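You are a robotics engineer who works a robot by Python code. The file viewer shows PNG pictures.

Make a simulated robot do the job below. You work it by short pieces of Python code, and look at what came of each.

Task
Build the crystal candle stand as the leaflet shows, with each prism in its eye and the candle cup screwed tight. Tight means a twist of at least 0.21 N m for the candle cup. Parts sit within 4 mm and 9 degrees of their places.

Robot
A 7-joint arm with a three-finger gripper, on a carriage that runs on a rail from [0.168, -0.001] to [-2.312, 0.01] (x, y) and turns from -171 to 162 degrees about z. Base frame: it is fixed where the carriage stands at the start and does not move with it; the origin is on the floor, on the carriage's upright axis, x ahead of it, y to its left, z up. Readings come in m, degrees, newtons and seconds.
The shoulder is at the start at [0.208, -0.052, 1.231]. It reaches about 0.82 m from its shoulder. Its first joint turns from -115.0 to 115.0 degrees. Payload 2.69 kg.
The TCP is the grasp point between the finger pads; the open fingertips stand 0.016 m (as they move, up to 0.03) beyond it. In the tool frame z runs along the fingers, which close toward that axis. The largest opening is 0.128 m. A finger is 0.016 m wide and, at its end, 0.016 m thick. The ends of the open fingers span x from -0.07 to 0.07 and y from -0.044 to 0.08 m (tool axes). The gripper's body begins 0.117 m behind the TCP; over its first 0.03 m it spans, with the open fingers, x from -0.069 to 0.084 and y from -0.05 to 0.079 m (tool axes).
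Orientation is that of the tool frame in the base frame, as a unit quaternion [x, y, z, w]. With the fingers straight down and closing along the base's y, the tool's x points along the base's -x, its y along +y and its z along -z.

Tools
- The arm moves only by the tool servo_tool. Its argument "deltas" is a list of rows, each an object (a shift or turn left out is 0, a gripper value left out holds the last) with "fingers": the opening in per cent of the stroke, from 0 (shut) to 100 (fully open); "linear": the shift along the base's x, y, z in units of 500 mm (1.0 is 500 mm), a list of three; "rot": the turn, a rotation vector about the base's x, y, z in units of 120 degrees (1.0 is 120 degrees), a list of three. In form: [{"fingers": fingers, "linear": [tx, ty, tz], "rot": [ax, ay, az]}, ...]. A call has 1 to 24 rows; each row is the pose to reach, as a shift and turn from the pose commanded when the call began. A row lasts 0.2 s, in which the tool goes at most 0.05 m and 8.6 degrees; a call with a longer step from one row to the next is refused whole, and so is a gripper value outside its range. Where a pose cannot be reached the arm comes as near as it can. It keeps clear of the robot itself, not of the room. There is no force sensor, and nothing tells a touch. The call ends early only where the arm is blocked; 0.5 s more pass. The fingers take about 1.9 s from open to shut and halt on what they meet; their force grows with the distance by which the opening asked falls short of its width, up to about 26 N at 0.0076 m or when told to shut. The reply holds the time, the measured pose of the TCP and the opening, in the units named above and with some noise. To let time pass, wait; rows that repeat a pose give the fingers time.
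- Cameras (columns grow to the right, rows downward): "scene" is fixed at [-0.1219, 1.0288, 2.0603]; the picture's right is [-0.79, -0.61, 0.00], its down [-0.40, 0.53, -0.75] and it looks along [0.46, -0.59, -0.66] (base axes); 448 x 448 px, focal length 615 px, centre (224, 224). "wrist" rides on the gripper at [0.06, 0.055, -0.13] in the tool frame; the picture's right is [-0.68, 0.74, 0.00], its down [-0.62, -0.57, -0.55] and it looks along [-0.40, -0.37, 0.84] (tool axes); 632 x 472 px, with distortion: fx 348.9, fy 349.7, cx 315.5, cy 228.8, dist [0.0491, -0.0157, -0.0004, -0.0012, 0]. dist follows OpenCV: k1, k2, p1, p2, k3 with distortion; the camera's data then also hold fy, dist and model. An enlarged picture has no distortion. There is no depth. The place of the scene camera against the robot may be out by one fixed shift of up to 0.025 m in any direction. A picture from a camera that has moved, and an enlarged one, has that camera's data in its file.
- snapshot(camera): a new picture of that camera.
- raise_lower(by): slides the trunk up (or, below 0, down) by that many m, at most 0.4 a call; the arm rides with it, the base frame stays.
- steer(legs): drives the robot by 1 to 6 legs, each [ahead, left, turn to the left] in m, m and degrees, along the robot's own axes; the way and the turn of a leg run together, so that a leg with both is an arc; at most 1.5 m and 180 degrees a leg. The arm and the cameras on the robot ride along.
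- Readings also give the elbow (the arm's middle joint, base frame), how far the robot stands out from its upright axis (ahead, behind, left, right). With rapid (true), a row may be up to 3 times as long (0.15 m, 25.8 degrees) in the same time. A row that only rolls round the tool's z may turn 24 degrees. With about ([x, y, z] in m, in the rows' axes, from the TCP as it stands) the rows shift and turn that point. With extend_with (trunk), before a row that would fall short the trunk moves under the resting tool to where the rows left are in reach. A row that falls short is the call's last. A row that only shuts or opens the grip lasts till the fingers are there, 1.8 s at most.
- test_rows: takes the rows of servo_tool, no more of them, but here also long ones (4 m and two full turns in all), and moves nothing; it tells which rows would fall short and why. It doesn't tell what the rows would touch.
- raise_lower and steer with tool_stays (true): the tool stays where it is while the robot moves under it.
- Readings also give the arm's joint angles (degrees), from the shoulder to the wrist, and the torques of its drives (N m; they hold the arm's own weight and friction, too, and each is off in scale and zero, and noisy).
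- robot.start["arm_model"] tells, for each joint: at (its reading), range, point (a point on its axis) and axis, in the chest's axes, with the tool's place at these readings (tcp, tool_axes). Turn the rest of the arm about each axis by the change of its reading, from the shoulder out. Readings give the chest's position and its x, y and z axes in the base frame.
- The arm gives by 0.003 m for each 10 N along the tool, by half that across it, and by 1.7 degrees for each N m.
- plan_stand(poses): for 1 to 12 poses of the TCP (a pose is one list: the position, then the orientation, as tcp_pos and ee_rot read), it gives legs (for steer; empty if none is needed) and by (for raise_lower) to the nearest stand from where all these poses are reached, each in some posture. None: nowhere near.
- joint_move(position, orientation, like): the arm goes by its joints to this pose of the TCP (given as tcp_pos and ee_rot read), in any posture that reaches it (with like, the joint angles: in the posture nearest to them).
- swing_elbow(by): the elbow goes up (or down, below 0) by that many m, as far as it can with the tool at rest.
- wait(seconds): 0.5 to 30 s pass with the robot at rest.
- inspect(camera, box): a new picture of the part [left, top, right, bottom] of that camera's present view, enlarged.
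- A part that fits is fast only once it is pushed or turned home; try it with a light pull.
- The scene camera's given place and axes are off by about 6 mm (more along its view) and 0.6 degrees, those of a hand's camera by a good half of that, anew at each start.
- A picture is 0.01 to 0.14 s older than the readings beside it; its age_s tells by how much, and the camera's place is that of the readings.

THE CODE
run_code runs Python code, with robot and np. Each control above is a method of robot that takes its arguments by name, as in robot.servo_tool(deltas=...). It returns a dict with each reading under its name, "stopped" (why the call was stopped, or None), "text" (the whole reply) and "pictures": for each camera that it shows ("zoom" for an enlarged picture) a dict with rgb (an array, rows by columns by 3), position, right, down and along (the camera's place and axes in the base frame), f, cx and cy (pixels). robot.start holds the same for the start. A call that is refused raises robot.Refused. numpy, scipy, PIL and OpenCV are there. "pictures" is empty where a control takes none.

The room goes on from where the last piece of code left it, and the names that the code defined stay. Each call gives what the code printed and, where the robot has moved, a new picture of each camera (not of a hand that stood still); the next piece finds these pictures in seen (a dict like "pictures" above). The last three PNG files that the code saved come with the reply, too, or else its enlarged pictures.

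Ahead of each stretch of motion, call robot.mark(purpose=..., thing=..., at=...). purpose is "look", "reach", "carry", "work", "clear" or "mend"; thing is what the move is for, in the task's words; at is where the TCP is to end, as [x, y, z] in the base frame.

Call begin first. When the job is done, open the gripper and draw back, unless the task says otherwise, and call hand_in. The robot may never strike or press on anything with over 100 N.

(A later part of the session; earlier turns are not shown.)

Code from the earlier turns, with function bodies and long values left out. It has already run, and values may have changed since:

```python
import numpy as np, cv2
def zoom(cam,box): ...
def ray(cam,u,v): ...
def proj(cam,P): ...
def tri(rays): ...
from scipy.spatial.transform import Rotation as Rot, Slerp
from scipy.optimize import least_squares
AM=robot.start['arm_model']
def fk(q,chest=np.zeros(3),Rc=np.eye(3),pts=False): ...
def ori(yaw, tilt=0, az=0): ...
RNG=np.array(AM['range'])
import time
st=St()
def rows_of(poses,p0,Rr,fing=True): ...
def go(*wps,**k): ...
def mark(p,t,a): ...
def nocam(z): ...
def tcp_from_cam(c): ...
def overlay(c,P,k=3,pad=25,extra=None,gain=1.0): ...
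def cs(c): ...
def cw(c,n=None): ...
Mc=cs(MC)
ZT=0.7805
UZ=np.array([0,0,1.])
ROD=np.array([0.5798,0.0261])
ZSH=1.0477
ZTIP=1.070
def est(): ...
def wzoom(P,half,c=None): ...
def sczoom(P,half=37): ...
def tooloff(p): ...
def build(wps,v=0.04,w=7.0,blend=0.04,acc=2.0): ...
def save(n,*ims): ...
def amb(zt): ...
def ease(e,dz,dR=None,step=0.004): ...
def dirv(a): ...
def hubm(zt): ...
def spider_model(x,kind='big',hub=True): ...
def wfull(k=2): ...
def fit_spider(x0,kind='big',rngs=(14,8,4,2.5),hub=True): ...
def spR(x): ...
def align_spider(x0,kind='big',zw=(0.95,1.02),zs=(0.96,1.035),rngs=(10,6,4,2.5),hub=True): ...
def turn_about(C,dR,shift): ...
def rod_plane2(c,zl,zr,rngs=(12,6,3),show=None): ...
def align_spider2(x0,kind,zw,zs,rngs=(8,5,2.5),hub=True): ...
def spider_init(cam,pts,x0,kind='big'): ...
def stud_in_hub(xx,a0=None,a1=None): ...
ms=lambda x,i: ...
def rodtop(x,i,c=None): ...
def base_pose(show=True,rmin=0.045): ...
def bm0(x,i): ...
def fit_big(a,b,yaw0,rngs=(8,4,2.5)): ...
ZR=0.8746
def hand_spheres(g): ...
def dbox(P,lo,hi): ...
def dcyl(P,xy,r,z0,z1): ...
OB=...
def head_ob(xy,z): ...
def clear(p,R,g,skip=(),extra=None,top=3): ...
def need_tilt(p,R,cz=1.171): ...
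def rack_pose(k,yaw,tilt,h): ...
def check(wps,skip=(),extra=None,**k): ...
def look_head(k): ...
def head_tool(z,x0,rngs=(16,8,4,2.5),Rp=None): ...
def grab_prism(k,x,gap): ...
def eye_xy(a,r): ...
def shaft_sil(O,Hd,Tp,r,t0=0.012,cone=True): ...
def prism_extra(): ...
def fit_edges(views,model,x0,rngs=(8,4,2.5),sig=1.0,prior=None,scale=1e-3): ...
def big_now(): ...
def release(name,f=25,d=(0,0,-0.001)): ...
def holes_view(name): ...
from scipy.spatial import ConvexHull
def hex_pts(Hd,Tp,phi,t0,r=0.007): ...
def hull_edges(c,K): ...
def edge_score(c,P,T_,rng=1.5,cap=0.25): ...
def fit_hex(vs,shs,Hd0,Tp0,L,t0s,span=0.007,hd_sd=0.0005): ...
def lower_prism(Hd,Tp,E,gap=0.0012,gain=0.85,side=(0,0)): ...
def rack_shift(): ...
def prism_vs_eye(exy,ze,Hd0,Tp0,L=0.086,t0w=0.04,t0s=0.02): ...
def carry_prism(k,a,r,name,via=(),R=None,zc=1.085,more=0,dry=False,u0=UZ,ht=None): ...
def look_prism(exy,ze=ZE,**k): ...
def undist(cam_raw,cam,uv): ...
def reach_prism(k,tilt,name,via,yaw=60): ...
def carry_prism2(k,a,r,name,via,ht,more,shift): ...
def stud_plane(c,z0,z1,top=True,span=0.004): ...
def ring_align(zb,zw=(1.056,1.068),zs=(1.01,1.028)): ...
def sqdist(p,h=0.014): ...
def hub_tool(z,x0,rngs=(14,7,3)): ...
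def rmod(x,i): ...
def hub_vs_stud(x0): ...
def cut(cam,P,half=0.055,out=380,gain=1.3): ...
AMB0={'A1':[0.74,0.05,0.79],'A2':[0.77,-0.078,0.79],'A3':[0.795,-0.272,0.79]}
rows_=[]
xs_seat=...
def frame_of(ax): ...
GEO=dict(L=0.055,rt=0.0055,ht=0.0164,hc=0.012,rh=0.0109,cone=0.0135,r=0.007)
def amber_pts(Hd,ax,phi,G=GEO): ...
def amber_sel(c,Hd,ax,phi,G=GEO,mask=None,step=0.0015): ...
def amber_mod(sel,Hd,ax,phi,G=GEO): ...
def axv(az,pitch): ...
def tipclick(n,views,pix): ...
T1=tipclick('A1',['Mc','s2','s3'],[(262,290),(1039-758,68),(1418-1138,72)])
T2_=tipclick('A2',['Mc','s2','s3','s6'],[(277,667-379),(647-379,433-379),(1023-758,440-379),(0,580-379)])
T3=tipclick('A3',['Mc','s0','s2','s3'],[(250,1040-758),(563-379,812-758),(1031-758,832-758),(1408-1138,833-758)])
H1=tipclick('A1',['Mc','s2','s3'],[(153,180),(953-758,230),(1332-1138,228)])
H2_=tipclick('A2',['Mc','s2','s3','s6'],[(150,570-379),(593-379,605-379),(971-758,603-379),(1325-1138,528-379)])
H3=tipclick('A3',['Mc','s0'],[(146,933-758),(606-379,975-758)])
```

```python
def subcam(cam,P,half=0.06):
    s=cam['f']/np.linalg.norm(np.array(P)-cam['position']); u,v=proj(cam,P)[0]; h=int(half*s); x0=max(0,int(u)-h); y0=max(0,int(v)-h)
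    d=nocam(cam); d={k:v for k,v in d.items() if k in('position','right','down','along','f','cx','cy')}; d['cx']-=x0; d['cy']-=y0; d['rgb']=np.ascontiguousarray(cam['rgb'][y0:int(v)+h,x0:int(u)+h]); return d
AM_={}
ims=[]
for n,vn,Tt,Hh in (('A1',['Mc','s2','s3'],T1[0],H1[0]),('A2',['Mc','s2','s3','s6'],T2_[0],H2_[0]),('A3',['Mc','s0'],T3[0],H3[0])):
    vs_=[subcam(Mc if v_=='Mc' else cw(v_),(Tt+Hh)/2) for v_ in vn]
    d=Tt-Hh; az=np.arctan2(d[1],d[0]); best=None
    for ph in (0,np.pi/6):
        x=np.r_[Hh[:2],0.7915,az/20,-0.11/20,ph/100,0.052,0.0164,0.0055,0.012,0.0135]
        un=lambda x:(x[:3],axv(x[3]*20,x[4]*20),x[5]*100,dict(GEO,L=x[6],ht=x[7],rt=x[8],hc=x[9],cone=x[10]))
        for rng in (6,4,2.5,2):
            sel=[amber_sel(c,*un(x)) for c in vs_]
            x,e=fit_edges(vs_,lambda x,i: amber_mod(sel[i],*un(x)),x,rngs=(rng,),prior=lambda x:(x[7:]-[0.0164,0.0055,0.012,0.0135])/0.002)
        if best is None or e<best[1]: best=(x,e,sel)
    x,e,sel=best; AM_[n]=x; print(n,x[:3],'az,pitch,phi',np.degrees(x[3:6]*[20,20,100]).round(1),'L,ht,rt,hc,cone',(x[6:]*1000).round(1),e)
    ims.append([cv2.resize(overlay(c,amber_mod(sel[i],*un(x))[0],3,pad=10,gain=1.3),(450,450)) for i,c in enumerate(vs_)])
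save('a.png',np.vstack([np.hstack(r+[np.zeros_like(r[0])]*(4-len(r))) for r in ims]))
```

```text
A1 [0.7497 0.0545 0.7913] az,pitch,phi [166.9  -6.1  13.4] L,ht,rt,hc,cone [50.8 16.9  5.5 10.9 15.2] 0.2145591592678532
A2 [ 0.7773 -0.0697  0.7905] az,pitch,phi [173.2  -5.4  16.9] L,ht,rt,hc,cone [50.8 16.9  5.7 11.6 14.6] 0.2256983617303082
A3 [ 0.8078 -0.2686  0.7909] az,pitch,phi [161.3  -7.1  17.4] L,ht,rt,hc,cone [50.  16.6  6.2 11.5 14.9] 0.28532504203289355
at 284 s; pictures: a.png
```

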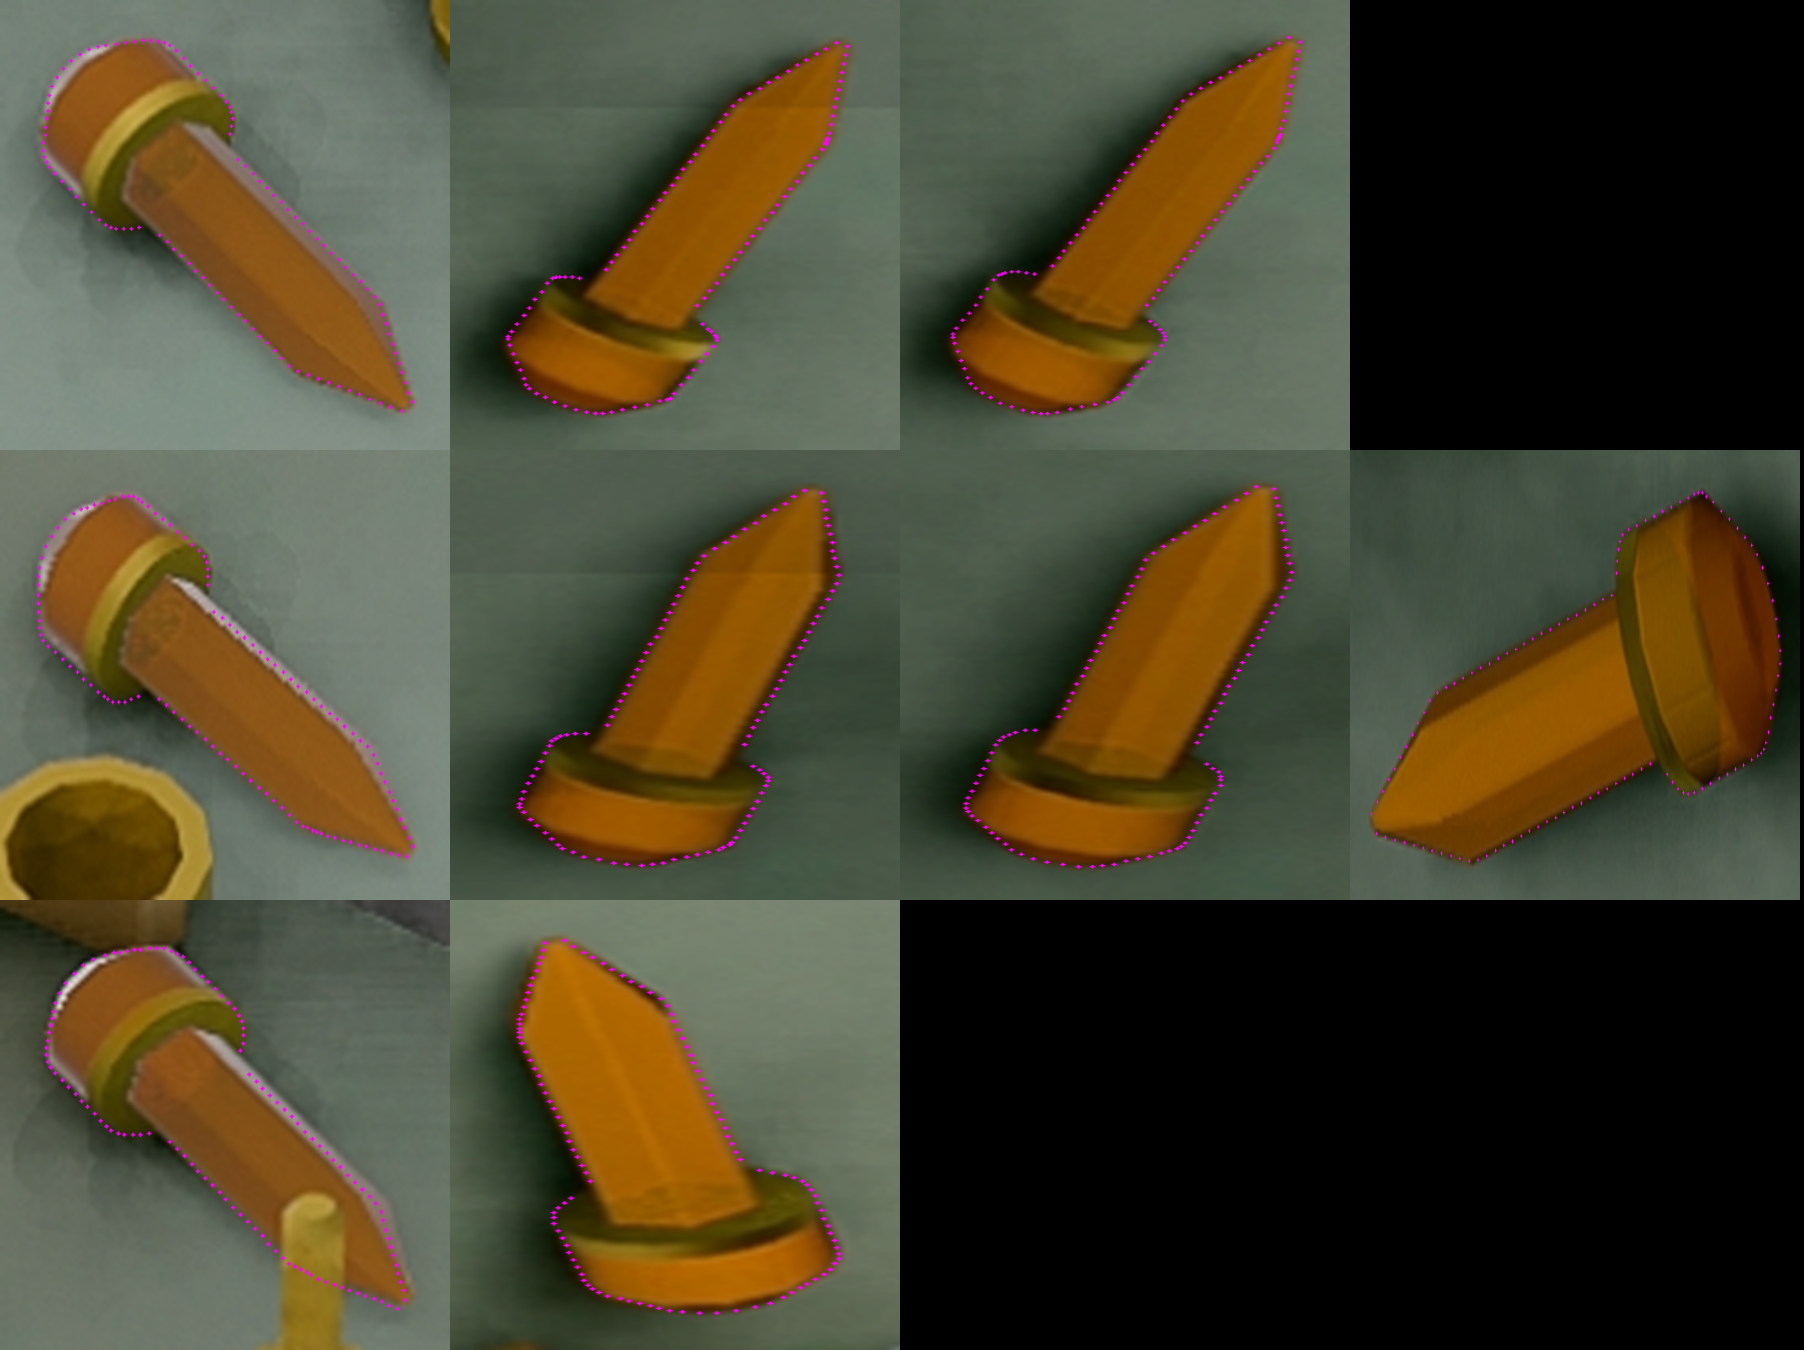

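```python
print(st.last['text'])
GEO.update(L=0.0505,ht=0.0167,rt=0.0057,hc=0.0114,cone=0.015)
AP={n:(np.r_[x[:2],0.7912],np.degrees(x[3]*20)) for n,x in AM_.items()}
ZE2=1.0227; SY=36.0
def eye2(a): return ROD+dirv(a)[:2]*0.042
def Rh_(psi,dip=0): return ori(psi-90,90-dip,psi)
print(Rh_(0).as_matrix().round(2))
print(RNG, AM['point'], AM['axis'], AM['at'])
```

```text
t: 284.4
tcp_pos: [0.5771, 0.0267, 1.0555]
ee_rot: [-0.676, 0.737, -0.015, -0.003]
grip_width: 0.0513
joint angles: [-37.3, 53.2, -0.9, 131.0, -16.9, 56.9, -114.4]
joint torques: [-0.09, 0.21, -5.79, -4.95, -0.09, -0.01, -0.03]
elbow: [0.3818, 0.0866, 1.4582]
joints allow a turn about the tool's z of: [290.0, -90.0]
trunk travel left (down, up): [-0.788, 0.202]
robot x, y, heading: [0.1678, -0.002, 0.3]
stands out: [0.465, 2.688, 0.226, 0.219]
chest position: [0.1638, -0.0009, 1.1708]
chest axes: [[1.0, 0.0078, 0.0], [-0.0078, 1.0, 0.0], [0.0, 0.0, 1.0]]
[[ 0.  0.  1.]
 [ 1.  0.  0.]
 [-0.  1. -0.]]
[[-112.  112.]
 [-135.  135.]
 [ -18.  155.]
 [   2.  147.]
 [-164.  164.]
 [-164.  164.]
 [-172.  172.]] [[0.06, 0.0, -0.1], [0.2082, -0.0519, -0.02], [0.2082, -0.0519, 0.0], [0.2847, -0.1307, 0.2677], [0.3421, -0.1898, 0.267], [0.4417, -0.2923, 0.1983], [0.4417, -0.2923, 0.1283]] [[0.0, 0.0, -1.0], [0.0, 0.0, -1.0], [0.7173, 0.6968, 0.0], [0.7173, 0.6968, 0.0], [0.628, -0.6464, -0.4334], [0.7978, 0.3366, -0.5002], [0.0, 0.0, -1.0]] [19.3, 26.53, 15.34, 100.35, -21.29, 75.85, -67.12]
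at 284 s; pictures: none, as the robot has not moved
```

```python
def pickpose(n,lean=6.5,roll=0,gap=0.001,g=0.0222):
    Hd,az=AP[n]; ax=axv(np.radians(az),np.radians(-6.5))
    R=ori(az+90,lean,az+180)
    R=Rot.from_rotvec(dirv(az)*np.radians(roll))*R
    # collar underside sits at tool y=-0.005, tool z = zc (as deep as the table allows)
    lo=lambda zc: min(((R.apply(hand_spheres(gg)[:,:3]-[0,-0.005,zc])+Hd)[:,2]-hand_spheres(gg)[:,3]).min() for gg in (g,g+0.012))
    zc=0.02
    for _ in range(5): zc+=(ZT+gap-lo(zc))/abs(R.apply(UZ)[2])
    return Hd-R.apply([0,-0.005,zc]),R,zc
def tpath(poses):
    r=robot.test_rows(deltas=rows_of([(p,R,None) for p,R in poses],st.p,st.R,False)); return r['text']
def inspose(a,psi,h=0.0144,zc=0.022,dip=0):
    R=Rh_(psi,dip); return np.r_[eye2(a),ZE2+h]-R.apply([0,-0.005,zc]),R
pA,RA,zc=pickpose('A1'); print(pA,zc)
pre=[(st.p+[0,0,0.06],st.R),(np.array([0.68,0.03,1.1]),ori(0)),(np.array([0.74,0.05,0.95]),ori(-100)),(pA,RA),(pA+[0,0,0.2],RA)]
print(tpath(pre))
for a in (216,126,306,36):
    for dpsi in (-70,-45,-20,0,20,45,70):
        psi=(a+180+dpsi+180)%360-180
        p,R=inspose(a,psi)
        t=tpath(pre+[(np.array([0.7,0.03,1.13]),Rh_(np.clip(psi,-60,60),45)),(p+[0,0,0.07],R),(p,R)])
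        print(a,psi,'|',t.replace('\n',' ')[:330])
```

```text
the rows are in reach)
216 -34 | would fall short: row 3, 4, 5, 6, 7, 8 (row 3: joint 7 at its end (1 is at the shoulder); short by 0.051 m and 82.0 degrees; the last pose is in reach with the trunk moved by -0.1 m; with extend_with the robot looks for a place from which the rows are in reach)
216 -9 | would fall short: row 3, 4, 5, 6, 7, 8 (row 3: joint 7 at its end (1 is at the shoulder); short by 0.051 m and 82.0 degrees; the last pose is in reach with the trunk moved by 0.15 m; with extend_with the robot looks for a place from which the rows are in reach)
216 16 | would fall short: row 3, 4, 5, 6, 7, 8 (row 3: joint 7 at its end (1 is at the shoulder); short by 0.051 m and 82.0 degrees; the last pose is in reach with the trunk moved by 0.15 m; with extend_with the robot looks for a place from which the rows are in reach)
216 36 | would fall short: row 3, 4, 5, 6, 7, 8 (row 3: joint 7 at its end (1 is at the shoulder); short by 0.051 m and 82.0 degrees; another posture of the arm reaches the last pose; with extend_with the robot looks for a place from which the rows are in reach)
216 56 | would fall short: row 3, 4, 5, 6 (row 3: joint 7 at its end (1 is at the shoulder); short by 0.051 m and 82.0 degrees; another posture of the arm reaches the last pose; with extend_with the robot looks for a place from which the rows are in reach)
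216 81 | would fall short: row 3, 4, 5, 6 (row 3: joint 7 at its end (1 is at the shoulder); short by 0.051 m and 82.0 degrees; another posture of the arm reaches the last pose; with extend_with the robot looks for a place from which the rows are in reach)
216 106 | would fall short: row 3, 4, 5, 6 (row 3: joint 7 at its end (1 is at the shoulder); short by 0.051 m and 82.0 degrees; another posture of the arm reaches the last pose; with extend_with the robot looks for a place from which the rows are in reach)
126 -124 | would fall short: row 3, 4, 5, 6, 7, 8 (row 3: joint 7 at its end (1 is at the shoulder); short by 0.051 m and 82.0 degrees; another posture of the arm reaches the last pose; with extend_with the robot looks for a place from which the rows are in reach)
126 -99 | would fall short: row 3, 4, 5, 6 (row 3: joint 7 at its end (1 is at the shoulder); short by 0.051 m and 82.0 degrees; another posture of the arm reaches the last pose; with extend_with the robot looks for a place from which the rows are in reach)
126 -74 | would fall short: row 3, 4, 5, 6 (row 3: joint 7 at its end (1 is at the shoulder); short by 0.051 m and 82.0 degrees; another posture of the arm reaches the last pose; with extend_with the robot looks for a place from which the rows are in reach)
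126 -54 | would fall short: row 3, 4, 5, 6 (row 3: joint 7 at its end (1 is at the shoulder); short by 0.051 m and 82.0 degrees; another posture of the arm reaches the last pose; with extend_with the robot looks for a place from which the rows are in reach)
126 -34 | would fall short: row 3, 4, 5, 6, 8 (row 3: joint 7 at its end (1 is at the shoulder); short by 0.051 m and 82.0 degrees; the last pose is in reach with the trunk moved by -0.1 m; with extend_with the robot looks for a place from which the rows are in reach)
126 -9 | would fall short: row 3, 4, 5, 6, 7, 8 (row 3: joint 7 at its end (1 is at the shoulder); short by 0.051 m and 82.0 degrees; the last pose is in reach with the trunk moved by 0.15 m; with extend_with the robot looks for a place from which the rows are in reach)
126 16 | would fall short: row 3, 4, 5, 6, 7, 8 (row 3: joint 7 at its end (1 is at the shoulder); short by 0.051 m and 82.0 degrees; the last pose is in reach with the trunk moved by 0.15 m; with extend_with the robot looks for a place from which the rows are in reach)
306 56 | would fall short: row 3, 4, 5, 6 (row 3: joint 7 at its end (1 is at the shoulder); short by 0.051 m and 82.0 degrees; another posture of the arm reaches the last pose; with extend_with the robot looks for a place from which the rows are in reach)
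306 81 | would fall short: row 3, 4, 5, 6 (row 3: joint 7 at its end (1 is at the shoulder); short by 0.051 m and 82.0 degrees; another posture of the arm reaches the last pose; with extend_with the robot looks for a place from which the rows are in reach)
306 106 | would fall short: row 3, 4, 5, 6 (row 3: joint 7 at its end (1 is at the shoulder); short by 0.051 m and 82.0 degrees; another posture of the arm reaches the last pose; with extend_with the robot looks for a place from which the rows are in reach)
306 126 | would fall short: row 3, 4, 5, 6, 7, 8 (row 3: joint 7 at its end (1 is at the shoulder); short by 0.051 m and 82.0 degrees; no clear posture reaches the last pose from here; it does with the tool turned by [-12.0, -9.0, 0.0] degrees about the base axes; with extend_with the robot looks for a place from which the rows are in rea
306 146 | would fall short: row 3, 4, 5, 6, 7, 8 (row 3: joint 7 at its end (1 is at the shoulder); short by 0.051 m and 82.0 degrees; no clear posture reaches the last pose from here; it does with the tool turned by [-17.0, -25.0, 0.0] degrees about the base axes; with extend_with the robot looks for a place from which the rows are in re
306 171 | would fall short: row 3, 4, 5, 6, 7, 8 (row 3: joint 7 at its end (1 is at the shoulder); short by 0.051 m and 82.0 degrees; no clear posture reaches the last pose from here; it does with the tool turned by [-5.0, -30.0, 0.0] degrees about the base axes; with extend_with the robot looks for a place from which the rows are in rea
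306 -164 | would fall short: row 3, 4, 5, 6, 7, 8 (row 3: joint 7 at its end (1 is at the shoulder); short by 0.051 m and 82.0 degrees; no clear posture reaches the last pose from here; it does with the tool turned by [8.0, -29.0, 0.0] degrees about the base axes; with extend_with the robot looks for a place from which the rows are in reac
36 146 | would fall short: row 3, 4, 5, 6, 7, 8 (row 3: joint 7 at its end (1 is at the shoulder); short by 0.051 m and 82.0 degrees; no clear posture reaches the last pose from here; it does with the tool turned by [-6.0, -9.0, -11.0] degrees about the base axes; with extend_with the robot looks for a place from which the rows are in re
36 171 | would fall short: row 3, 4, 5, 6, 7, 8 (row 3: joint 7 at its end (1 is at the shoulder); short by 0.051 m and 82.0 degrees; no clear posture reaches the last pose from here; it does with the tool turned by [-3.0, -21.0, -21.0] degrees about the base axes; with extend_with the robot looks for a place from which the rows are in r
36 -164 | would fall short: row 3, 4, 5, 6, 7, 8 (row 3: joint 7 at its end (1 is at the shoulder); short by 0.051 m and 82.0 degrees; no clear posture reaches the last pose from here; with extend_with the robot looks for a place from which the rows are in reach)
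36 -144 | would fall short: row 3, 4, 5, 6, 7, 8 (row 3: joint 7 at its end (1 is at the shoulder); short by 0.051 m and 82.0 degrees; no clear posture reaches the last pose from here; it does with the tool turned by [18.0, -24.0, 0.0] degrees about the base axes; with extend_with the robot looks for a place from which the rows are in rea
36 -124 | would fall short: row 3, 4, 5, 6, 7, 8 (row 3: joint 7 at its end (1 is at the shoulder); short by 0.051 m and 82.0 degrees; no clear posture reaches the last pose from here; it does with the tool turned by [12.0, -8.0, 0.0] degrees about the base axes; with extend_with the robot looks for a place from which the rows are in reac
36 -99 | would fall short: row 3, 4, 5, 6 (row 3: joint 7 at its end (1 is at the shoulder); short by 0.051 m and 82.0 degrees; another posture of the arm reaches the last pose; with extend_with the robot looks for a place from which the rows are in reach)
36 -74 | would fall short: row 3, 4, 5, 6 (row 3: joint 7 at its end (1 is at the shoulder); short by 0.051 m and 82.0 degrees; another posture of the arm reaches the last pose; with extend_with the robot looks for a place from which the rows are in reach)
at 284 s; pictures: scene, wrist
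```

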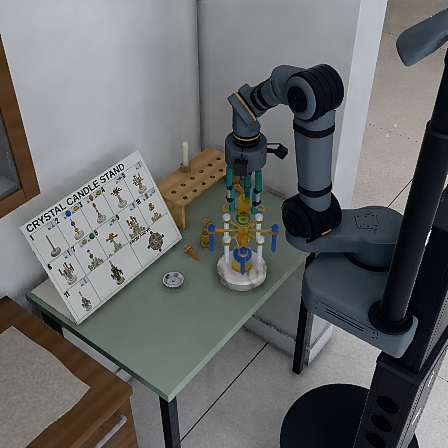

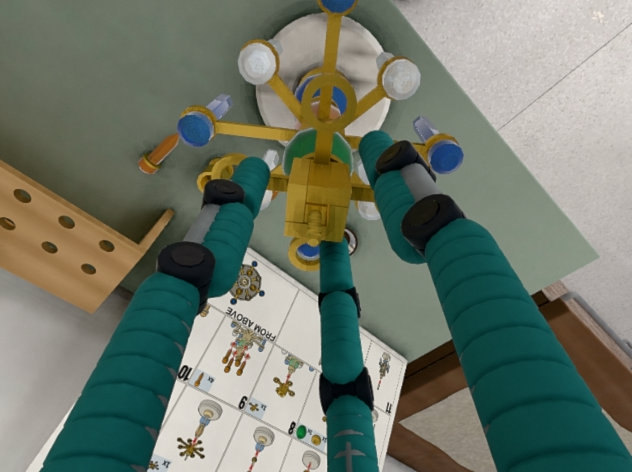

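```python
def rows_of(poses,p0,Rr,fing=True):
    rows=[]; prev=np.zeros(3)
    for p,R,f in poses:
        rv=(R*Rr.inv()).as_rotvec(); a=np.linalg.norm(rv)
        if a>1e-6:
            alt=rv*(a-2*np.pi)/a
            if np.linalg.norm(alt-prev)<np.linalg.norm(rv-prev): rv=alt
        prev=rv
        d={'linear':[float(x) for x in (p-p0)/0.5],'rot':[float(x) for x in np.degrees(rv)/120]}
        if f is not None and fing: d['fingers']=float(np.clip(f,0,100))
        rows.append(d)
    return rows
print(pA,zc,tpath(pre))
def short(t):
    t=t.replace('\n',' '); return t.replace('would fall short: ','').replace(' (1 is at the shoulder)','').replace('; with extend_with the robot looks for a place from which the rows are in reach','')[:200]
for a,ps in ((216,(-34,0,56,81,106)),(126,(-124,-99,-74,-54,-34)),(306,(56,70,81,106)),(36,(-99,-85,-74))):
    for psi in ps:
        p,R=inspose(a,psi)
        mid=np.array([0.7,0.03,1.16])
        seq=[(mid,Rh_(psi*0.25,65)),(mid,Rh_(psi*0.5,45)),((mid+p+[0,0,0.08])/2,Rh_(psi*0.75,22)),(p+[0,0,0.07],R),(p,R)]
        print(a,psi,'|',short(tpath(pre+seq)))
```

```text
[0.7522 0.054  0.813 ] 0.02136574775832821 every row is in reach
216 -34 | row 8, 9, 10 (row 8: the arm can't take that pose from this posture; short by 0.076 m and 34.0 degrees; the last pose is in reach with the trunk moved by -0.1 m)
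216 0 | row 8, 9, 10 (row 8: joint 2, 4 at its end; short by 0.011 m and 3.0 degrees; the last pose is in reach with the trunk moved by 0.15 m)
216 56 | every row is in reach
216 81 | every row is in reach
216 106 | every row is in reach
126 -124 | row 9, 10 (row 9: joint 6, 7 at its end; short by 0.012 m and 13.0 degrees; another posture of the arm reaches the last pose)
126 -99 | row 8, 9, 10 (row 8: the arm would meet the robot's body; short by 0.052 m and 44.0 degrees; another posture of the arm reaches the last pose)
126 -74 | row 8, 9, 10 (row 8: joint 1, 7 at its end; short by 0.061 m and 36.0 degrees; another posture of the arm reaches the last pose)
126 -54 | row 8, 9, 10 (row 8: the arm would meet the robot's body; short by 0.064 m and 33.0 degrees; another posture of the arm reaches the last pose)
126 -34 | row 8, 9, 10 (row 8: the arm can't take that pose from this posture; short by 0.075 m and 35.0 degrees; the last pose is in reach with the trunk moved by -0.1 m)
306 56 | every row is in reach
306 70 | every row is in reach
306 81 | every row is in reach
306 106 | every row is in reach
36 -99 | row 8, 9, 10 (row 8: the arm would meet the robot's body; short by 0.032 m and 38.0 degrees; another posture of the arm reaches the last pose)
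36 -85 | row 8, 9, 10 (row 8: joint 1, 7 at its end; short by 0.037 m and 38.0 degrees; another posture of the arm reaches the last pose)
36 -74 | row 8, 9, 10 (row 8: joint 7 at its end; short by 0.04 m and 36.0 degrees; another posture of the arm reaches the last pose)
at 284 s; pictures: scene, wrist
```

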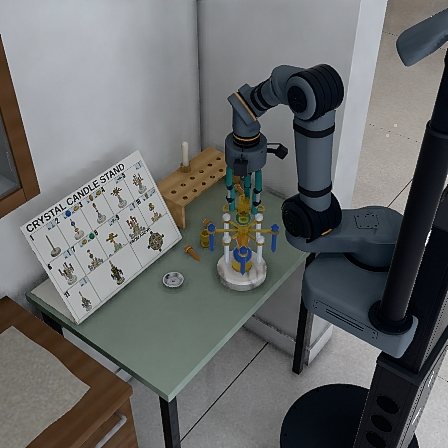

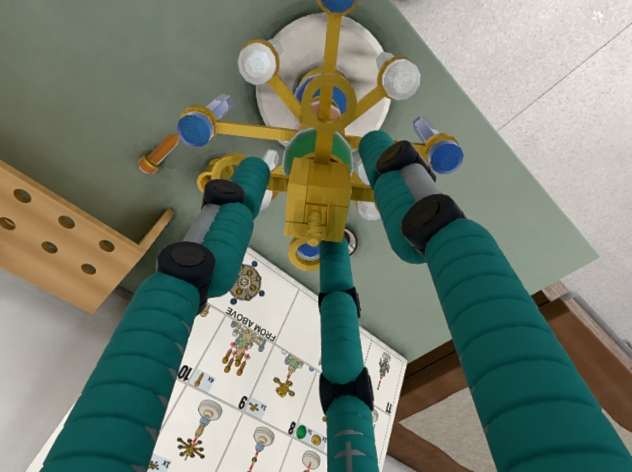

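```python
CH=np.array([0.1638,-0.0009,1.171])
def sols(p,R,ch=CH,q1s=(-100,-75,-50,-25,0,25,50,75,100)):
    out=[]; Rm=R.as_matrix()
    for q1 in q1s:
        got=[]
        for q2 in (-90,0,90):
            for q5,q6,q7 in ((0,60,60),(0,-60,60),(100,80,-100),(-100,80,100),(100,-80,-30),(-100,-80,130)):
                def f(y):
                    t,Rt=fk(np.r_[q1,y],ch); return np.r_[(t-p)*10,Rot.from_matrix(Rt@Rm.T).as_rotvec()*2]
                s=least_squares(f,[q2,30,100,q5,q6,q7],bounds=(RNG[1:,0],RNG[1:,1]),max_nfev=40)
                if np.abs(s.fun).max()<2e-3 and not any(np.abs(s.x-g).max()<3 for g in got): got.append(s.x)
        out+=[np.r_[q1,g] for g in got]
    return out
def show(q,ch=CH):
    t,Rt,Pp=fk(q,ch,pts=True); w=t-Rt[:,2]*0.28
    print('  q',np.round(q).astype(int),'shoulder',Pp[2].round(2),'elbow',Pp[3].round(2),'wrist',w.round(2))
t0=time.time()
print('pick'); [show(q) for q in sols(pA,RA,q1s=(-25,0,25))]
for a,psi in ((36,-74),(126,-74)):
    print(a,psi); [show(q) for q in sols(*inspose(a,psi),q1s=(-75,-40,0,40))]
print(time.time()-t0)
```

```text
pick
  q [-25  26  55 108 -11  12 107] shoulder [0.37 0.07 1.17] elbow [0.62 0.06 1.31] wrist [0.72 0.06 1.09]
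  q [  0 -10  55 111 -20  10 128] shoulder [ 0.38 -0.    1.17] elbow [0.63 0.04 1.31] wrist [0.72 0.06 1.09]
  q [ 25 -45  57 101 -18  19 131] shoulder [ 0.37 -0.07  1.17] elbow [0.61 0.02 1.3 ] wrist [0.72 0.06 1.09]
36 -74
  q [ -75   39   63  112 -107  112 -131] shoulder [0.26 0.15 1.17] elbow [0.49 0.31 1.27] wrist [0.53 0.34 1.04]
  q [ -75   39   63  112  146 -112  122] shoulder [0.26 0.15 1.17] elbow [0.49 0.31 1.27] wrist [0.53 0.34 1.04]
  q [ -40  -12   62  118  -89  109 -125] shoulder [0.34 0.1  1.17] elbow [0.51 0.31 1.28] wrist [0.53 0.34 1.04]
  q [ -40  -12   62  118  162 -109  125] shoulder [0.34 0.1  1.17] elbow [0.51 0.31 1.28] wrist [0.53 0.34 1.04]
  q [   0  -66   66   99  -86  128 -146] shoulder [ 0.38 -0.    1.17] elbow [0.49 0.25 1.26] wrist [0.53 0.34 1.04]
126 -74
  q [ -75   31   62  122  -96  107 -120] shoulder [0.26 0.15 1.17] elbow [0.46 0.34 1.28] wrist [0.47 0.35 1.04]
  q [ -75   31   62  122  152 -107  128] shoulder [0.26 0.15 1.17] elbow [0.46 0.34 1.28] wrist [0.47 0.35 1.04]
  q [ -40  -23   61  124  -76  104 -119] shoulder [0.34 0.1  1.17] elbow [0.47 0.34 1.28] wrist [0.47 0.35 1.04]
  q [   0  -75   65  102  -76  127 -142] shoulder [ 0.38 -0.    1.17] elbow [0.45 0.27 1.26] wrist [0.47 0.35 1.04]
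19.844023942947388
at 284 s; pictures: none, as the robot has not moved
```

```python
def d_small(P):
    Q=Rot.from_euler('z',-SY,degrees=True).apply(P-np.r_[ROD,0]); d=dbox(Q,[-0.014,-0.014,1.0177],[0.014,0.014,1.0477]); return d
def d_smallarms(P):
    Q=Rot.from_euler('z',-SY,degrees=True).apply(P-np.r_[ROD,0]); 
    d=np.minimum(dbox(Q,[-0.034,-0.004,1.0177],[0.034,0.004,1.0227]),dbox(Q,[-0.004,-0.034,1.0177],[0.004,0.034,1.0227]))
    for a in (36,126,216,306): d=np.minimum(d,dcyl(P,eye2(a),0.0125,1.0177,1.0227))
    return d
OB['small']=d_small; OB['smallarms']=d_smallarms
OB['rod']=lambda P: np.minimum(dcyl(P,ROD,0.007,ZT,ZSH),dcyl(P,ROD,0.003,ZT,ZTIP))
for n in ('A1','A2','A3'):
    for lean in (6.5,12,18):
        p,R,zc=pickpose(n,lean); print(n,lean,p.round(4),round(zc,4),clear(p,R,0.034,top=4))
for a,ps in ((306,(56,60,65,70)),(216,(45,50,56,65))):
    for psi in ps:
        p,R=inspose(a,psi,zc=0.0213); print(a,psi,clear(p,R,0.0222,top=3),clear(p,R,0.03,top=3))
for a,psi in ((306,60),(216,56)):
    print(a,psi); [show(q) for q in sols(*inspose(a,psi),q1s=(0,30,60,90)) if q[5]>0]
```

```text
A1 6.5 [0.7522 0.054  0.813 ] 0.0214 [(1.0, 'table', 0), (7.8, 'cup', 1), (15.1, 'bigarms', 2), (17.9, 'leaflet', 0)]
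A1 12 [0.7499 0.0545 0.8142] 0.0225 [(1.0, 'table', 0), (1.3, 'bigarms', 2), (8.3, 'cup', 1), (13.0, 'E0', 2)]
A1 18 [0.7472 0.0551 0.8153] 0.0237 [(-8.5, 'bigarms', 2), (-3.8, 'E0', 2), (1.0, 'table', 0), (9.1, 'cup', 1)]
A2 6.5 [ 0.7799 -0.07    0.813 ] 0.0214 [(1.0, 'table', 0), (9.9, 'rack', 1), (24.9, 'cup', 1), (52.2, 'leaflet', 4)]
A2 12 [ 0.7775 -0.0697  0.8142] 0.0225 [(1.0, 'table', 0), (12.7, 'rack', 1), (23.5, 'cup', 1), (44.2, 'bigarms', 2)]
A2 18 [ 0.7748 -0.0694  0.8153] 0.0237 [(1.0, 'table', 0), (14.2, 'rack', 0), (21.3, 'cup', 1), (27.9, 'bigarms', 2)]
A3 6.5 [ 0.8102 -0.2694  0.813 ] 0.0214 [(-20.0, 'rack', 1), (1.0, 'table', 0), (3.2, 'wallR', 3), (60.6, 'candle', 4)]
A3 12 [ 0.808  -0.2687  0.8142] 0.0225 [(-17.3, 'rack', 1), (1.0, 'table', 0), (7.9, 'wallR', 3), (69.3, 'candle', 4)]
A3 18 [ 0.8053 -0.2678  0.8153] 0.0237 [(-14.7, 'rack', 0), (1.0, 'table', 0), (13.1, 'wallR', 3), (81.2, 'candle', 4)]
306 56 [(1.7, 'smallarms', 0), (2.8, 'small', 0), (5.7, 'stack', 0)] [(-0.6, 'small', 0), (-0.3, 'smallarms', 0), (3.4, 'stack', 0)]
306 60 [(1.7, 'smallarms', 0), (3.1, 'small', 0), (5.7, 'stack', 0)] [(-0.3, 'smallarms', 0), (-0.2, 'small', 0), (3.4, 'stack', 0)]
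306 65 [(1.7, 'smallarms', 0), (3.6, 'small', 0), (5.9, 'stack', 0)] [(-0.1, 'smallarms', 0), (0.4, 'small', 0), (3.5, 'stack', 0)]
306 70 [(-10.6, 'wallR', 5), (1.9, 'smallarms', 0), (4.3, 'small', 0)] [(-10.6, 'wallR', 5), (0.8, 'smallarms', 0), (1.2, 'small', 0)]
216 45 [(2.6, 'smallarms', 0), (15.3, 'stack', 0), (17.9, 'small', 0)] [(3.0, 'smallarms', 0), (14.7, 'stack', 0), (17.3, 'small', 0)]
216 50 [(2.6, 'smallarms', 0), (14.0, 'stack', 0), (16.3, 'small', 0)] [(3.0, 'smallarms', 0), (13.2, 'stack', 0), (15.6, 'small', 0)]
216 56 [(2.6, 'smallarms', 0), (12.6, 'stack', 0), (14.0, 'small', 0)] [(3.0, 'smallarms', 0), (11.3, 'stack', 0), (13.4, 'small', 0)]
216 65 [(2.6, 'smallarms', 0), (10.5, 'stack', 0), (10.8, 'small', 0)] [(3.0, 'smallarms', 0), (8.7, 'stack', 0), (9.6, 'small', 0)]
306 60
  q [   0   75   61  125   13  103 -127] shoulder [ 0.38 -0.    1.17] elbow [ 0.45 -0.26  1.28] wrist [ 0.45 -0.27  1.04]
  q [  30   34   63  140   31   92 -137] shoulder [ 0.36 -0.08  1.17] elbow [ 0.48 -0.32  1.27] wrist [ 0.45 -0.27  1.04]
  q [  60  -19   64  143   48  103 -148] shoulder [ 0.3  -0.14  1.17] elbow [ 0.51 -0.32  1.27] wrist [ 0.45 -0.27  1.04]
  q [  90  -64   61  130   58  111 -138] shoulder [ 0.22 -0.16  1.17] elbow [ 0.47 -0.28  1.28] wrist [ 0.45 -0.27  1.04]
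216 56
  q [   0   91   62  132    6   94 -126] shoulder [ 0.38 -0.    1.17] elbow [ 0.38 -0.27  1.28] wrist [ 0.38 -0.25  1.04]
at 284 s; pictures: none, as the robot has not moved
```

```python
def locus(p,R,ch,seed=(75,61,125,13,103,-127),q1s=range(-60,111,15)):
    out=[]; Rm=R.as_matrix()
    for q1 in q1s:
        best=None
        for q2 in (90,0,-70):
            def f(y):
                t,Rt=fk(np.r_[q1,y],ch); return np.r_[(t-p)*10,Rot.from_matrix(Rt@Rm.T).as_rotvec()*2]
            s=least_squares(f,[q2,*seed[1:]],bounds=(RNG[1:,0],RNG[1:,1]),max_nfev=40)
            if np.abs(s.fun).max()<2e-3: best=np.r_[q1,s.x]; break
        if best is not None: out.append(best)
    return out
for dx,dz in ((0,0),(0,-0.1),(-0.1,0),(-0.15,0),(-0.2,0)):
    ch=CH+[dx,0,dz]; L_=locus(*inspose(306,58),ch); o=[]
    for q in L_:
        Pp=fk(q,ch,pts=True)[2]; o.append((int(q[0]),int(OB['wallR'](Pp[3:4])[0]*1000),int(q[4]),int(q[5]),int(q[6])))
    print(dx,dz,o)
z=zoom('scene',[230,0,448,330]); Pw=np.array([[0.508,-0.340,zz_] for zz_ in np.arange(0.1,1.8,0.05)])
c=cs(dict(z)); save('a.png',overlay(c,Pw,2,pad=300))
```

```text
0 0 [(-60, 236, 3, 136, -118), (-45, 206, 3, 129, -121), (-30, 172, 5, 120, -123), (-15, 136, 8, 110, -124), (0, 100, 14, 101, -127), (15, 66, 22, 93, -131), (30, 36, 32, 90, -138), (45, 13, 42, 94, -146), (60, 20, 49, 102, -151), (75, 46, 54, 109, -148), (90, 77, 59, 111, -140), (105, 112, 63, 110, -130)]
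0 -0.1 [(-60, 263, -1, 146, -118), (-45, 240, -2, 140, -121), (-30, 214, 0, 133, -122), (-15, 185, 2, 124, -123), (0, 155, 7, 115, -124), (15, 126, 14, 108, -125), (90, 135, 61, 109, -124), (105, 165, 64, 107, -115)]
-0.1 0 [(-60, 276, 17, 136, -103), (-45, 243, 17, 130, -110), (-30, 208, 18, 123, -115), (-15, 172, 22, 116, -120), (0, 138, 28, 110, -124), (15, 109, 35, 106, -129), (30, 91, 43, 106, -133), (45, 89, 51, 108, -135), (60, 103, 58, 110, -133), (75, 127, 64, 109, -126), (90, 158, 69, 106, -116), (105, 192, 71, 103, -106)]
-0.15 0 [(-60, 304, 24, 136, -91), (-45, 267, 23, 130, -102), (-30, 231, 25, 124, -109), (-15, 196, 28, 118, -115), (0, 165, 34, 113, -119), (15, 140, 41, 110, -123), (30, 127, 48, 109, -126), (45, 128, 56, 109, -126), (60, 143, 63, 108, -121), (75, 167, 69, 106, -114), (90, 197, 73, 102, -103), (105, 231, 74, 98, -92)]
-0.2 0 [(-45, 295, 30, 130, -90), (-30, 257, 31, 124, -101), (-15, 224, 34, 118, -107), (0, 195, 39, 114, -112), (15, 173, 46, 111, -116), (30, 164, 53, 109, -117), (45, 167, 61, 108, -115), (60, 182, 67, 105, -109), (75, 206, 73, 101, -101), (90, 236, 75, 97, -89), (105, 271, 76, 92, -75)]
at 284 s; pictures: a.png
```

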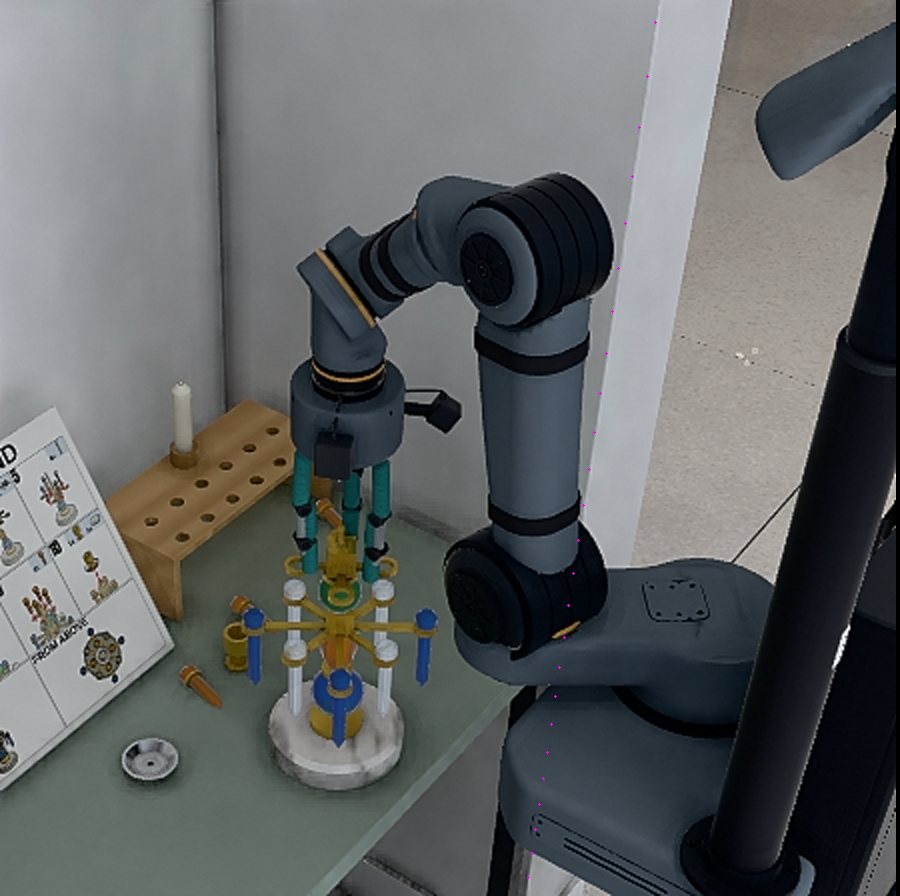

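```python
RKX=-0.0022
def d_rack(P):
    x0,x1=0.829+RKX,0.961+RKX
    return np.minimum.reduce([dbox(P,[x0,-0.303,ZR-0.008],[x1,-0.014,ZR]),dbox(P,[x0,-0.303,ZT],[x1,-0.294,ZR]),dbox(P,[x0,-0.023,ZT],[x1,-0.014,ZR])])
OB['rack']=d_rack
def elbows(p,R,ch):
    w=p-R.apply(UZ)*0.275; out=[]
    for q1 in np.radians(np.arange(-110,111,10)):
        s=ch+[0.06+0.157*np.cos(q1),-0.157*np.sin(q1),0]; d=w-s; h=np.linalg.norm(d[:2]); D=np.linalg.norm(d)
        if D>0.525 or D<0.2: continue
        a=np.arctan2(d[2],h)+np.arccos(np.clip((0.289**2+D*D-0.238**2)/(2*0.289*D),-1,1))
        out.append(s+np.r_[d[:2]/h*np.cos(a),np.sin(a)]*0.289)
    return np.array(out)
def armcheck(poses,ch):
    o=[]
    for ps in poses:
        E_=elbows(ps[0],ps[1],ch)
        o.append(int(OB['wallR'](E_).min()*1000) if len(E_) else None)
    print('worst elbow-wall mm',o)
class At:
    def __init__(s,p,R,f): s.v=(np.array(p,float),R,f)
    def __enter__(s): s.o=(st.p,st.R,st.f); st.p,st.R,st.f=s.v
    def __exit__(s,*a): st.p,st.R,st.f=s.o
pA,RA,zc=pickpose('A1',4)
up=-RA.apply(UZ); y0=85
wpA=[(st.p+[0,0,0.058],st.R,None,0.025,0.012),(np.array([0.69,0.045,1.10]),ori(0),30,None,0.03),(np.array([0.745,0.055,0.97]),ori(-85,2,-13),27,None,0.04),(pA+up*0.075,RA,27,None,0.02),(pA+up*0.03,RA,27,0.025)]
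check(wpA+[(pA,RA,27)],w=8); print(len(build(wpA,w=8)))
PRISM_X=np.array([(0,-0.005-s,0.0213,0.007,9) for s in np.arange(0.005,0.045,0.005)]+[(0,-0.054,0.0213,0.002,9)])
DX=-0.13
pL=np.array([0.765,-0.01,1.10]); RL=ori(-90+10,20,15)
with At(pA,RA,17.3):
    wl=[(pA+[0.002,0,0.04],RA,None,0.02,0.01),(pA+[0.008,0,0.15],RA,None,None,0.05),(pL,RL)]
    check(wl,extra=PRISM_X,skip=('table',)); P1=build(wl); armcheck(P1,CH)
with At(pL,RL,17.3): check([(pL+[DX,0,0],RL)],extra=PRISM_X)
for a,psi in ((216,50),(306,60)):
    pI,RI=inspose(a,psi,0.0555,0.0213)
    with At(pL+[DX,0,0],RL,17.3):
        w2=[(np.array([0.60,-0.04,1.12]),Rh_(psi*0.7,35),None,None,0.03),(pI+[0,0,0.015],RI,None,None,0.005),(pI,RI,None,0.012)]
        check(w2,extra=PRISM_X); P2=build(w2); armcheck(P2,CH+[DX,0,0])
    seq=[(p,R) for p,R,*_ in wpA[:3]]+[(pA,RA),(pA+[0.008,0,0.15],RA),(pL,RL)]+[(p-[DX,0,0],R) for p,R,f in P2]
    print(a,len(seq),short(tpath(seq[:24])))
```

```text
clearance [(1.0, 'table', 0, [0.753, 0.054, 0.812]), (7.3, 'cup', 1, [0.753, 0.054, 0.812]), (8.6, 'small', 0, [0.577, 0.027, 1.062]), (9.1, 'smallarms', 0, [0.577, 0.027, 1.062])]
30
clearance [(12.2, 'cup', 1, [0.753, 0.054, 0.817]), (20.2, 'bigarms', 2, [0.753, 0.054, 0.817]), (51.7, 'E0', 9, [0.761, 0.048, 0.964]), (74.8, 'E315', 9, [0.763, 0.021, 1.033])]
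worst elbow-wall mm [310, 309, 308, 306, 303, 298, 286, 272, 259, 250, 248]
clearance [(28.8, 'small', 9, [0.635, -0.01, 1.1]), (35.0, 'smallarms', 9, [0.635, -0.01, 1.1])]
clearance [(4.5, 'smallarms', 9, [0.532, -0.015, 1.083]), (19.6, 'small', 9, [0.553, -0.023, 1.105]), (20.5, 'stack', 9, [0.532, -0.015, 1.083]), (27.9, 'rod', 0, [0.565, -0.027, 1.109])]
worst elbow-wall mm [307, 312, 319, 324, 328, 329, 324, 308, 279, 246, 208, 177, 135, 128, 126]
216 21 every row is in reach
clearance [(4.5, 'smallarms', 9, [0.594, -0.026, 1.083]), (15.2, 'rod', 0, [0.594, -0.026, 1.083]), (29.6, 'small', 9, [0.634, -0.011, 1.101])]
worst elbow-wall mm [307, 310, 315, 318, 320, 318, 312, 298, 274, 244, 211, 180, 154, 137, 133, 132]
306 22 every row is in reach
at 284 s; pictures: scene, wrist
```

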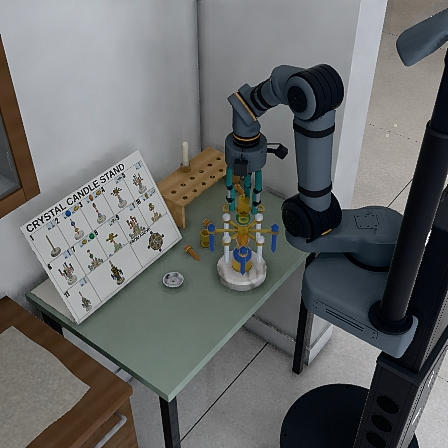

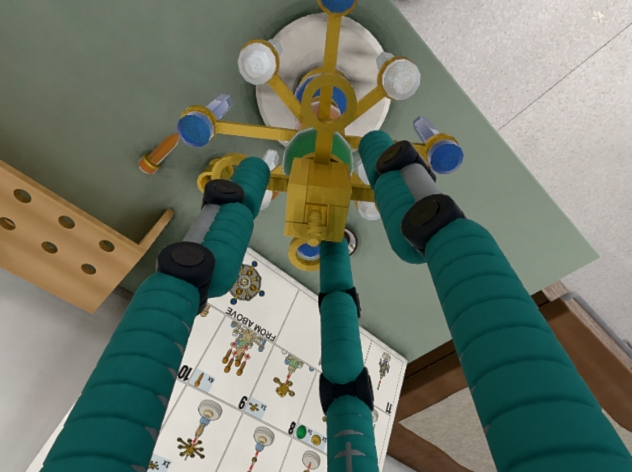

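```python
w1=[(st.p+[0,0,0.058],ori(50),None,0.025)]
check(w1,w=8); mark('clear','four-armed hub',st.p+[0,0,0.058]); go(*w1,w=8,acc=1.0)
wpA=[(np.array([0.69,0.045,1.10]),ori(-5),30,None,0.03),(np.array([0.745,0.055,0.97]),ori(-78,2,-13),27,None,0.04),(pA+up*0.075,RA,27,None,0.02),(pA+up*0.03,RA,27,0.025)]
check(wpA,w=8); print(len(build(wpA,w=8,acc=1.5)))
mark('reach','amber prism 1',pA); go(*wpA,w=8,acc=1.5)
def fit_amber(vs_,Hd,ax,masks=None,fixz=None,rngs=(10,6,4,2.5),phis=(0,np.pi/9,2*np.pi/9),prior=None,shs=None):
    e1,e2=frame_of(ax); best=None; shs=shs or [np.zeros(3)]*len(vs_); masks=masks or [None]*len(vs_)
    def un(x,i):
        a=ax+e1*x[3]*20+e2*x[4]*20; return x[:3]+shs[i],a/np.linalg.norm(a),x[5]*100
    for ph in phis:
        x=np.r_[Hd,0,0,ph/100]
        for rng in rngs:
            sel=[amber_sel(c,*un(x,i),mask=masks[i]) for i,c in enumerate(vs_)]
            pr=(lambda x: np.r_[(x[2]-fixz)/0.0001,x[3]/0.0001]) if fixz is not None else prior
            x,e=fit_edges(vs_,lambda x,i: amber_mod(sel[i],*un(x,i)),x,rngs=(rng,),prior=pr)
        if best is None or e<best[1]: best=(x,e,sel)
    x,e,sel=best
    return x[:3],un(x,0)[1],e,[amber_mod(sel[i],*un(x,i))[0] for i in range(len(vs_))]
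def fmask(pe,Re,g,m=0.0012):
    S_=hand_spheres(g); C=Re.apply(S_[:,:3])+pe; r=S_[:,3]+m
    def f(c,P,uv):
        o=c['position']; d=P-o; L=np.linalg.norm(d); d/=L; t=(C-o)@d; ok=(t>0.04)&(t<L+0.012)
        return not np.any(ok&(np.linalg.norm(C-o-np.outer(t,d),axis=1)<r))
    return f
def look_lying(n):
    Hd,az=AP[n]; ax=axv(np.radians(az),np.radians(-6.5)); a=wzoom(Hd+ax*0.016,85); pe,Re=tcp_from_cam(a) if False else est()
    H,A_,e,Ps=fit_amber([a],Hd,ax,[fmask(pe,Re,st.last['grip_width'])],fixz=Hd[2],rngs=(22,12,6,3))
    print('seen',H,'d mm',(H-Hd)*1000,'az',np.degrees(np.arctan2(A_[1],A_[0])).round(1),e,'tcp',pe,'cmd',st.p)
    save('a.png',overlay(a,Ps[0],2,pad=120,gain=1.3),sczoom(Hd,30)['rgb']); return H,A_,a
H,A_,a=look_lying('A1')
```

```text
clearance [(5.9, 'smallarms', 0, [0.577, 0.027, 1.059]), (8.6, 'small', 0, [0.577, 0.027, 1.059]), (18.3, 'rod', 0, [0.577, 0.027, 1.079])]
t 286.1 tcp [0.576  0.0268 1.1156] err mm [-1.4 -0.2  1.5] rot err [-0.31 -0.15 -0.05] grip 0.0513 stopped None
   q [-37.8, 55.1, -4.9, 119.5, -21.9, 76.9, -88.3] tau [-0.54, -0.1, -5.32, -5.52, -0.09, -0.03, 0.01] chest [0.1639, -0.0009, 1.1708]
clearance [(13.8, 'cup', 1, [0.751, 0.054, 0.842]), (21.1, 'rod', 0, [0.61, 0.032, 1.11]), (24.1, 'bigarms', 2, [0.751, 0.054, 0.842]), (32.5, 'small', 0, [0.626, 0.035, 1.108])]
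23
t 291.1 tcp [0.7501 0.0551 0.843 ] err mm [-1.   0.9  0.7] rot err [0.16 0.23 0.01] grip 0.035 stopped None
   q [-58.7, 69.3, 59.7, 83.8, -10.0, 38.2, 83.2] tau [-0.53, 0.64, -15.55, -4.1, 0.06, -0.19, 0.0] chest [0.1651, -0.0009, 1.1747]
seen [0.7505 0.0557 0.7912] d mm [0.8195 1.1712 0.0104] az 167.3 0.2783879574756063 tcp [0.7492 0.0555 0.8416] cmd [0.7511 0.0542 0.8423]
at 291 s; pictures: scene, wrist, a.png
```

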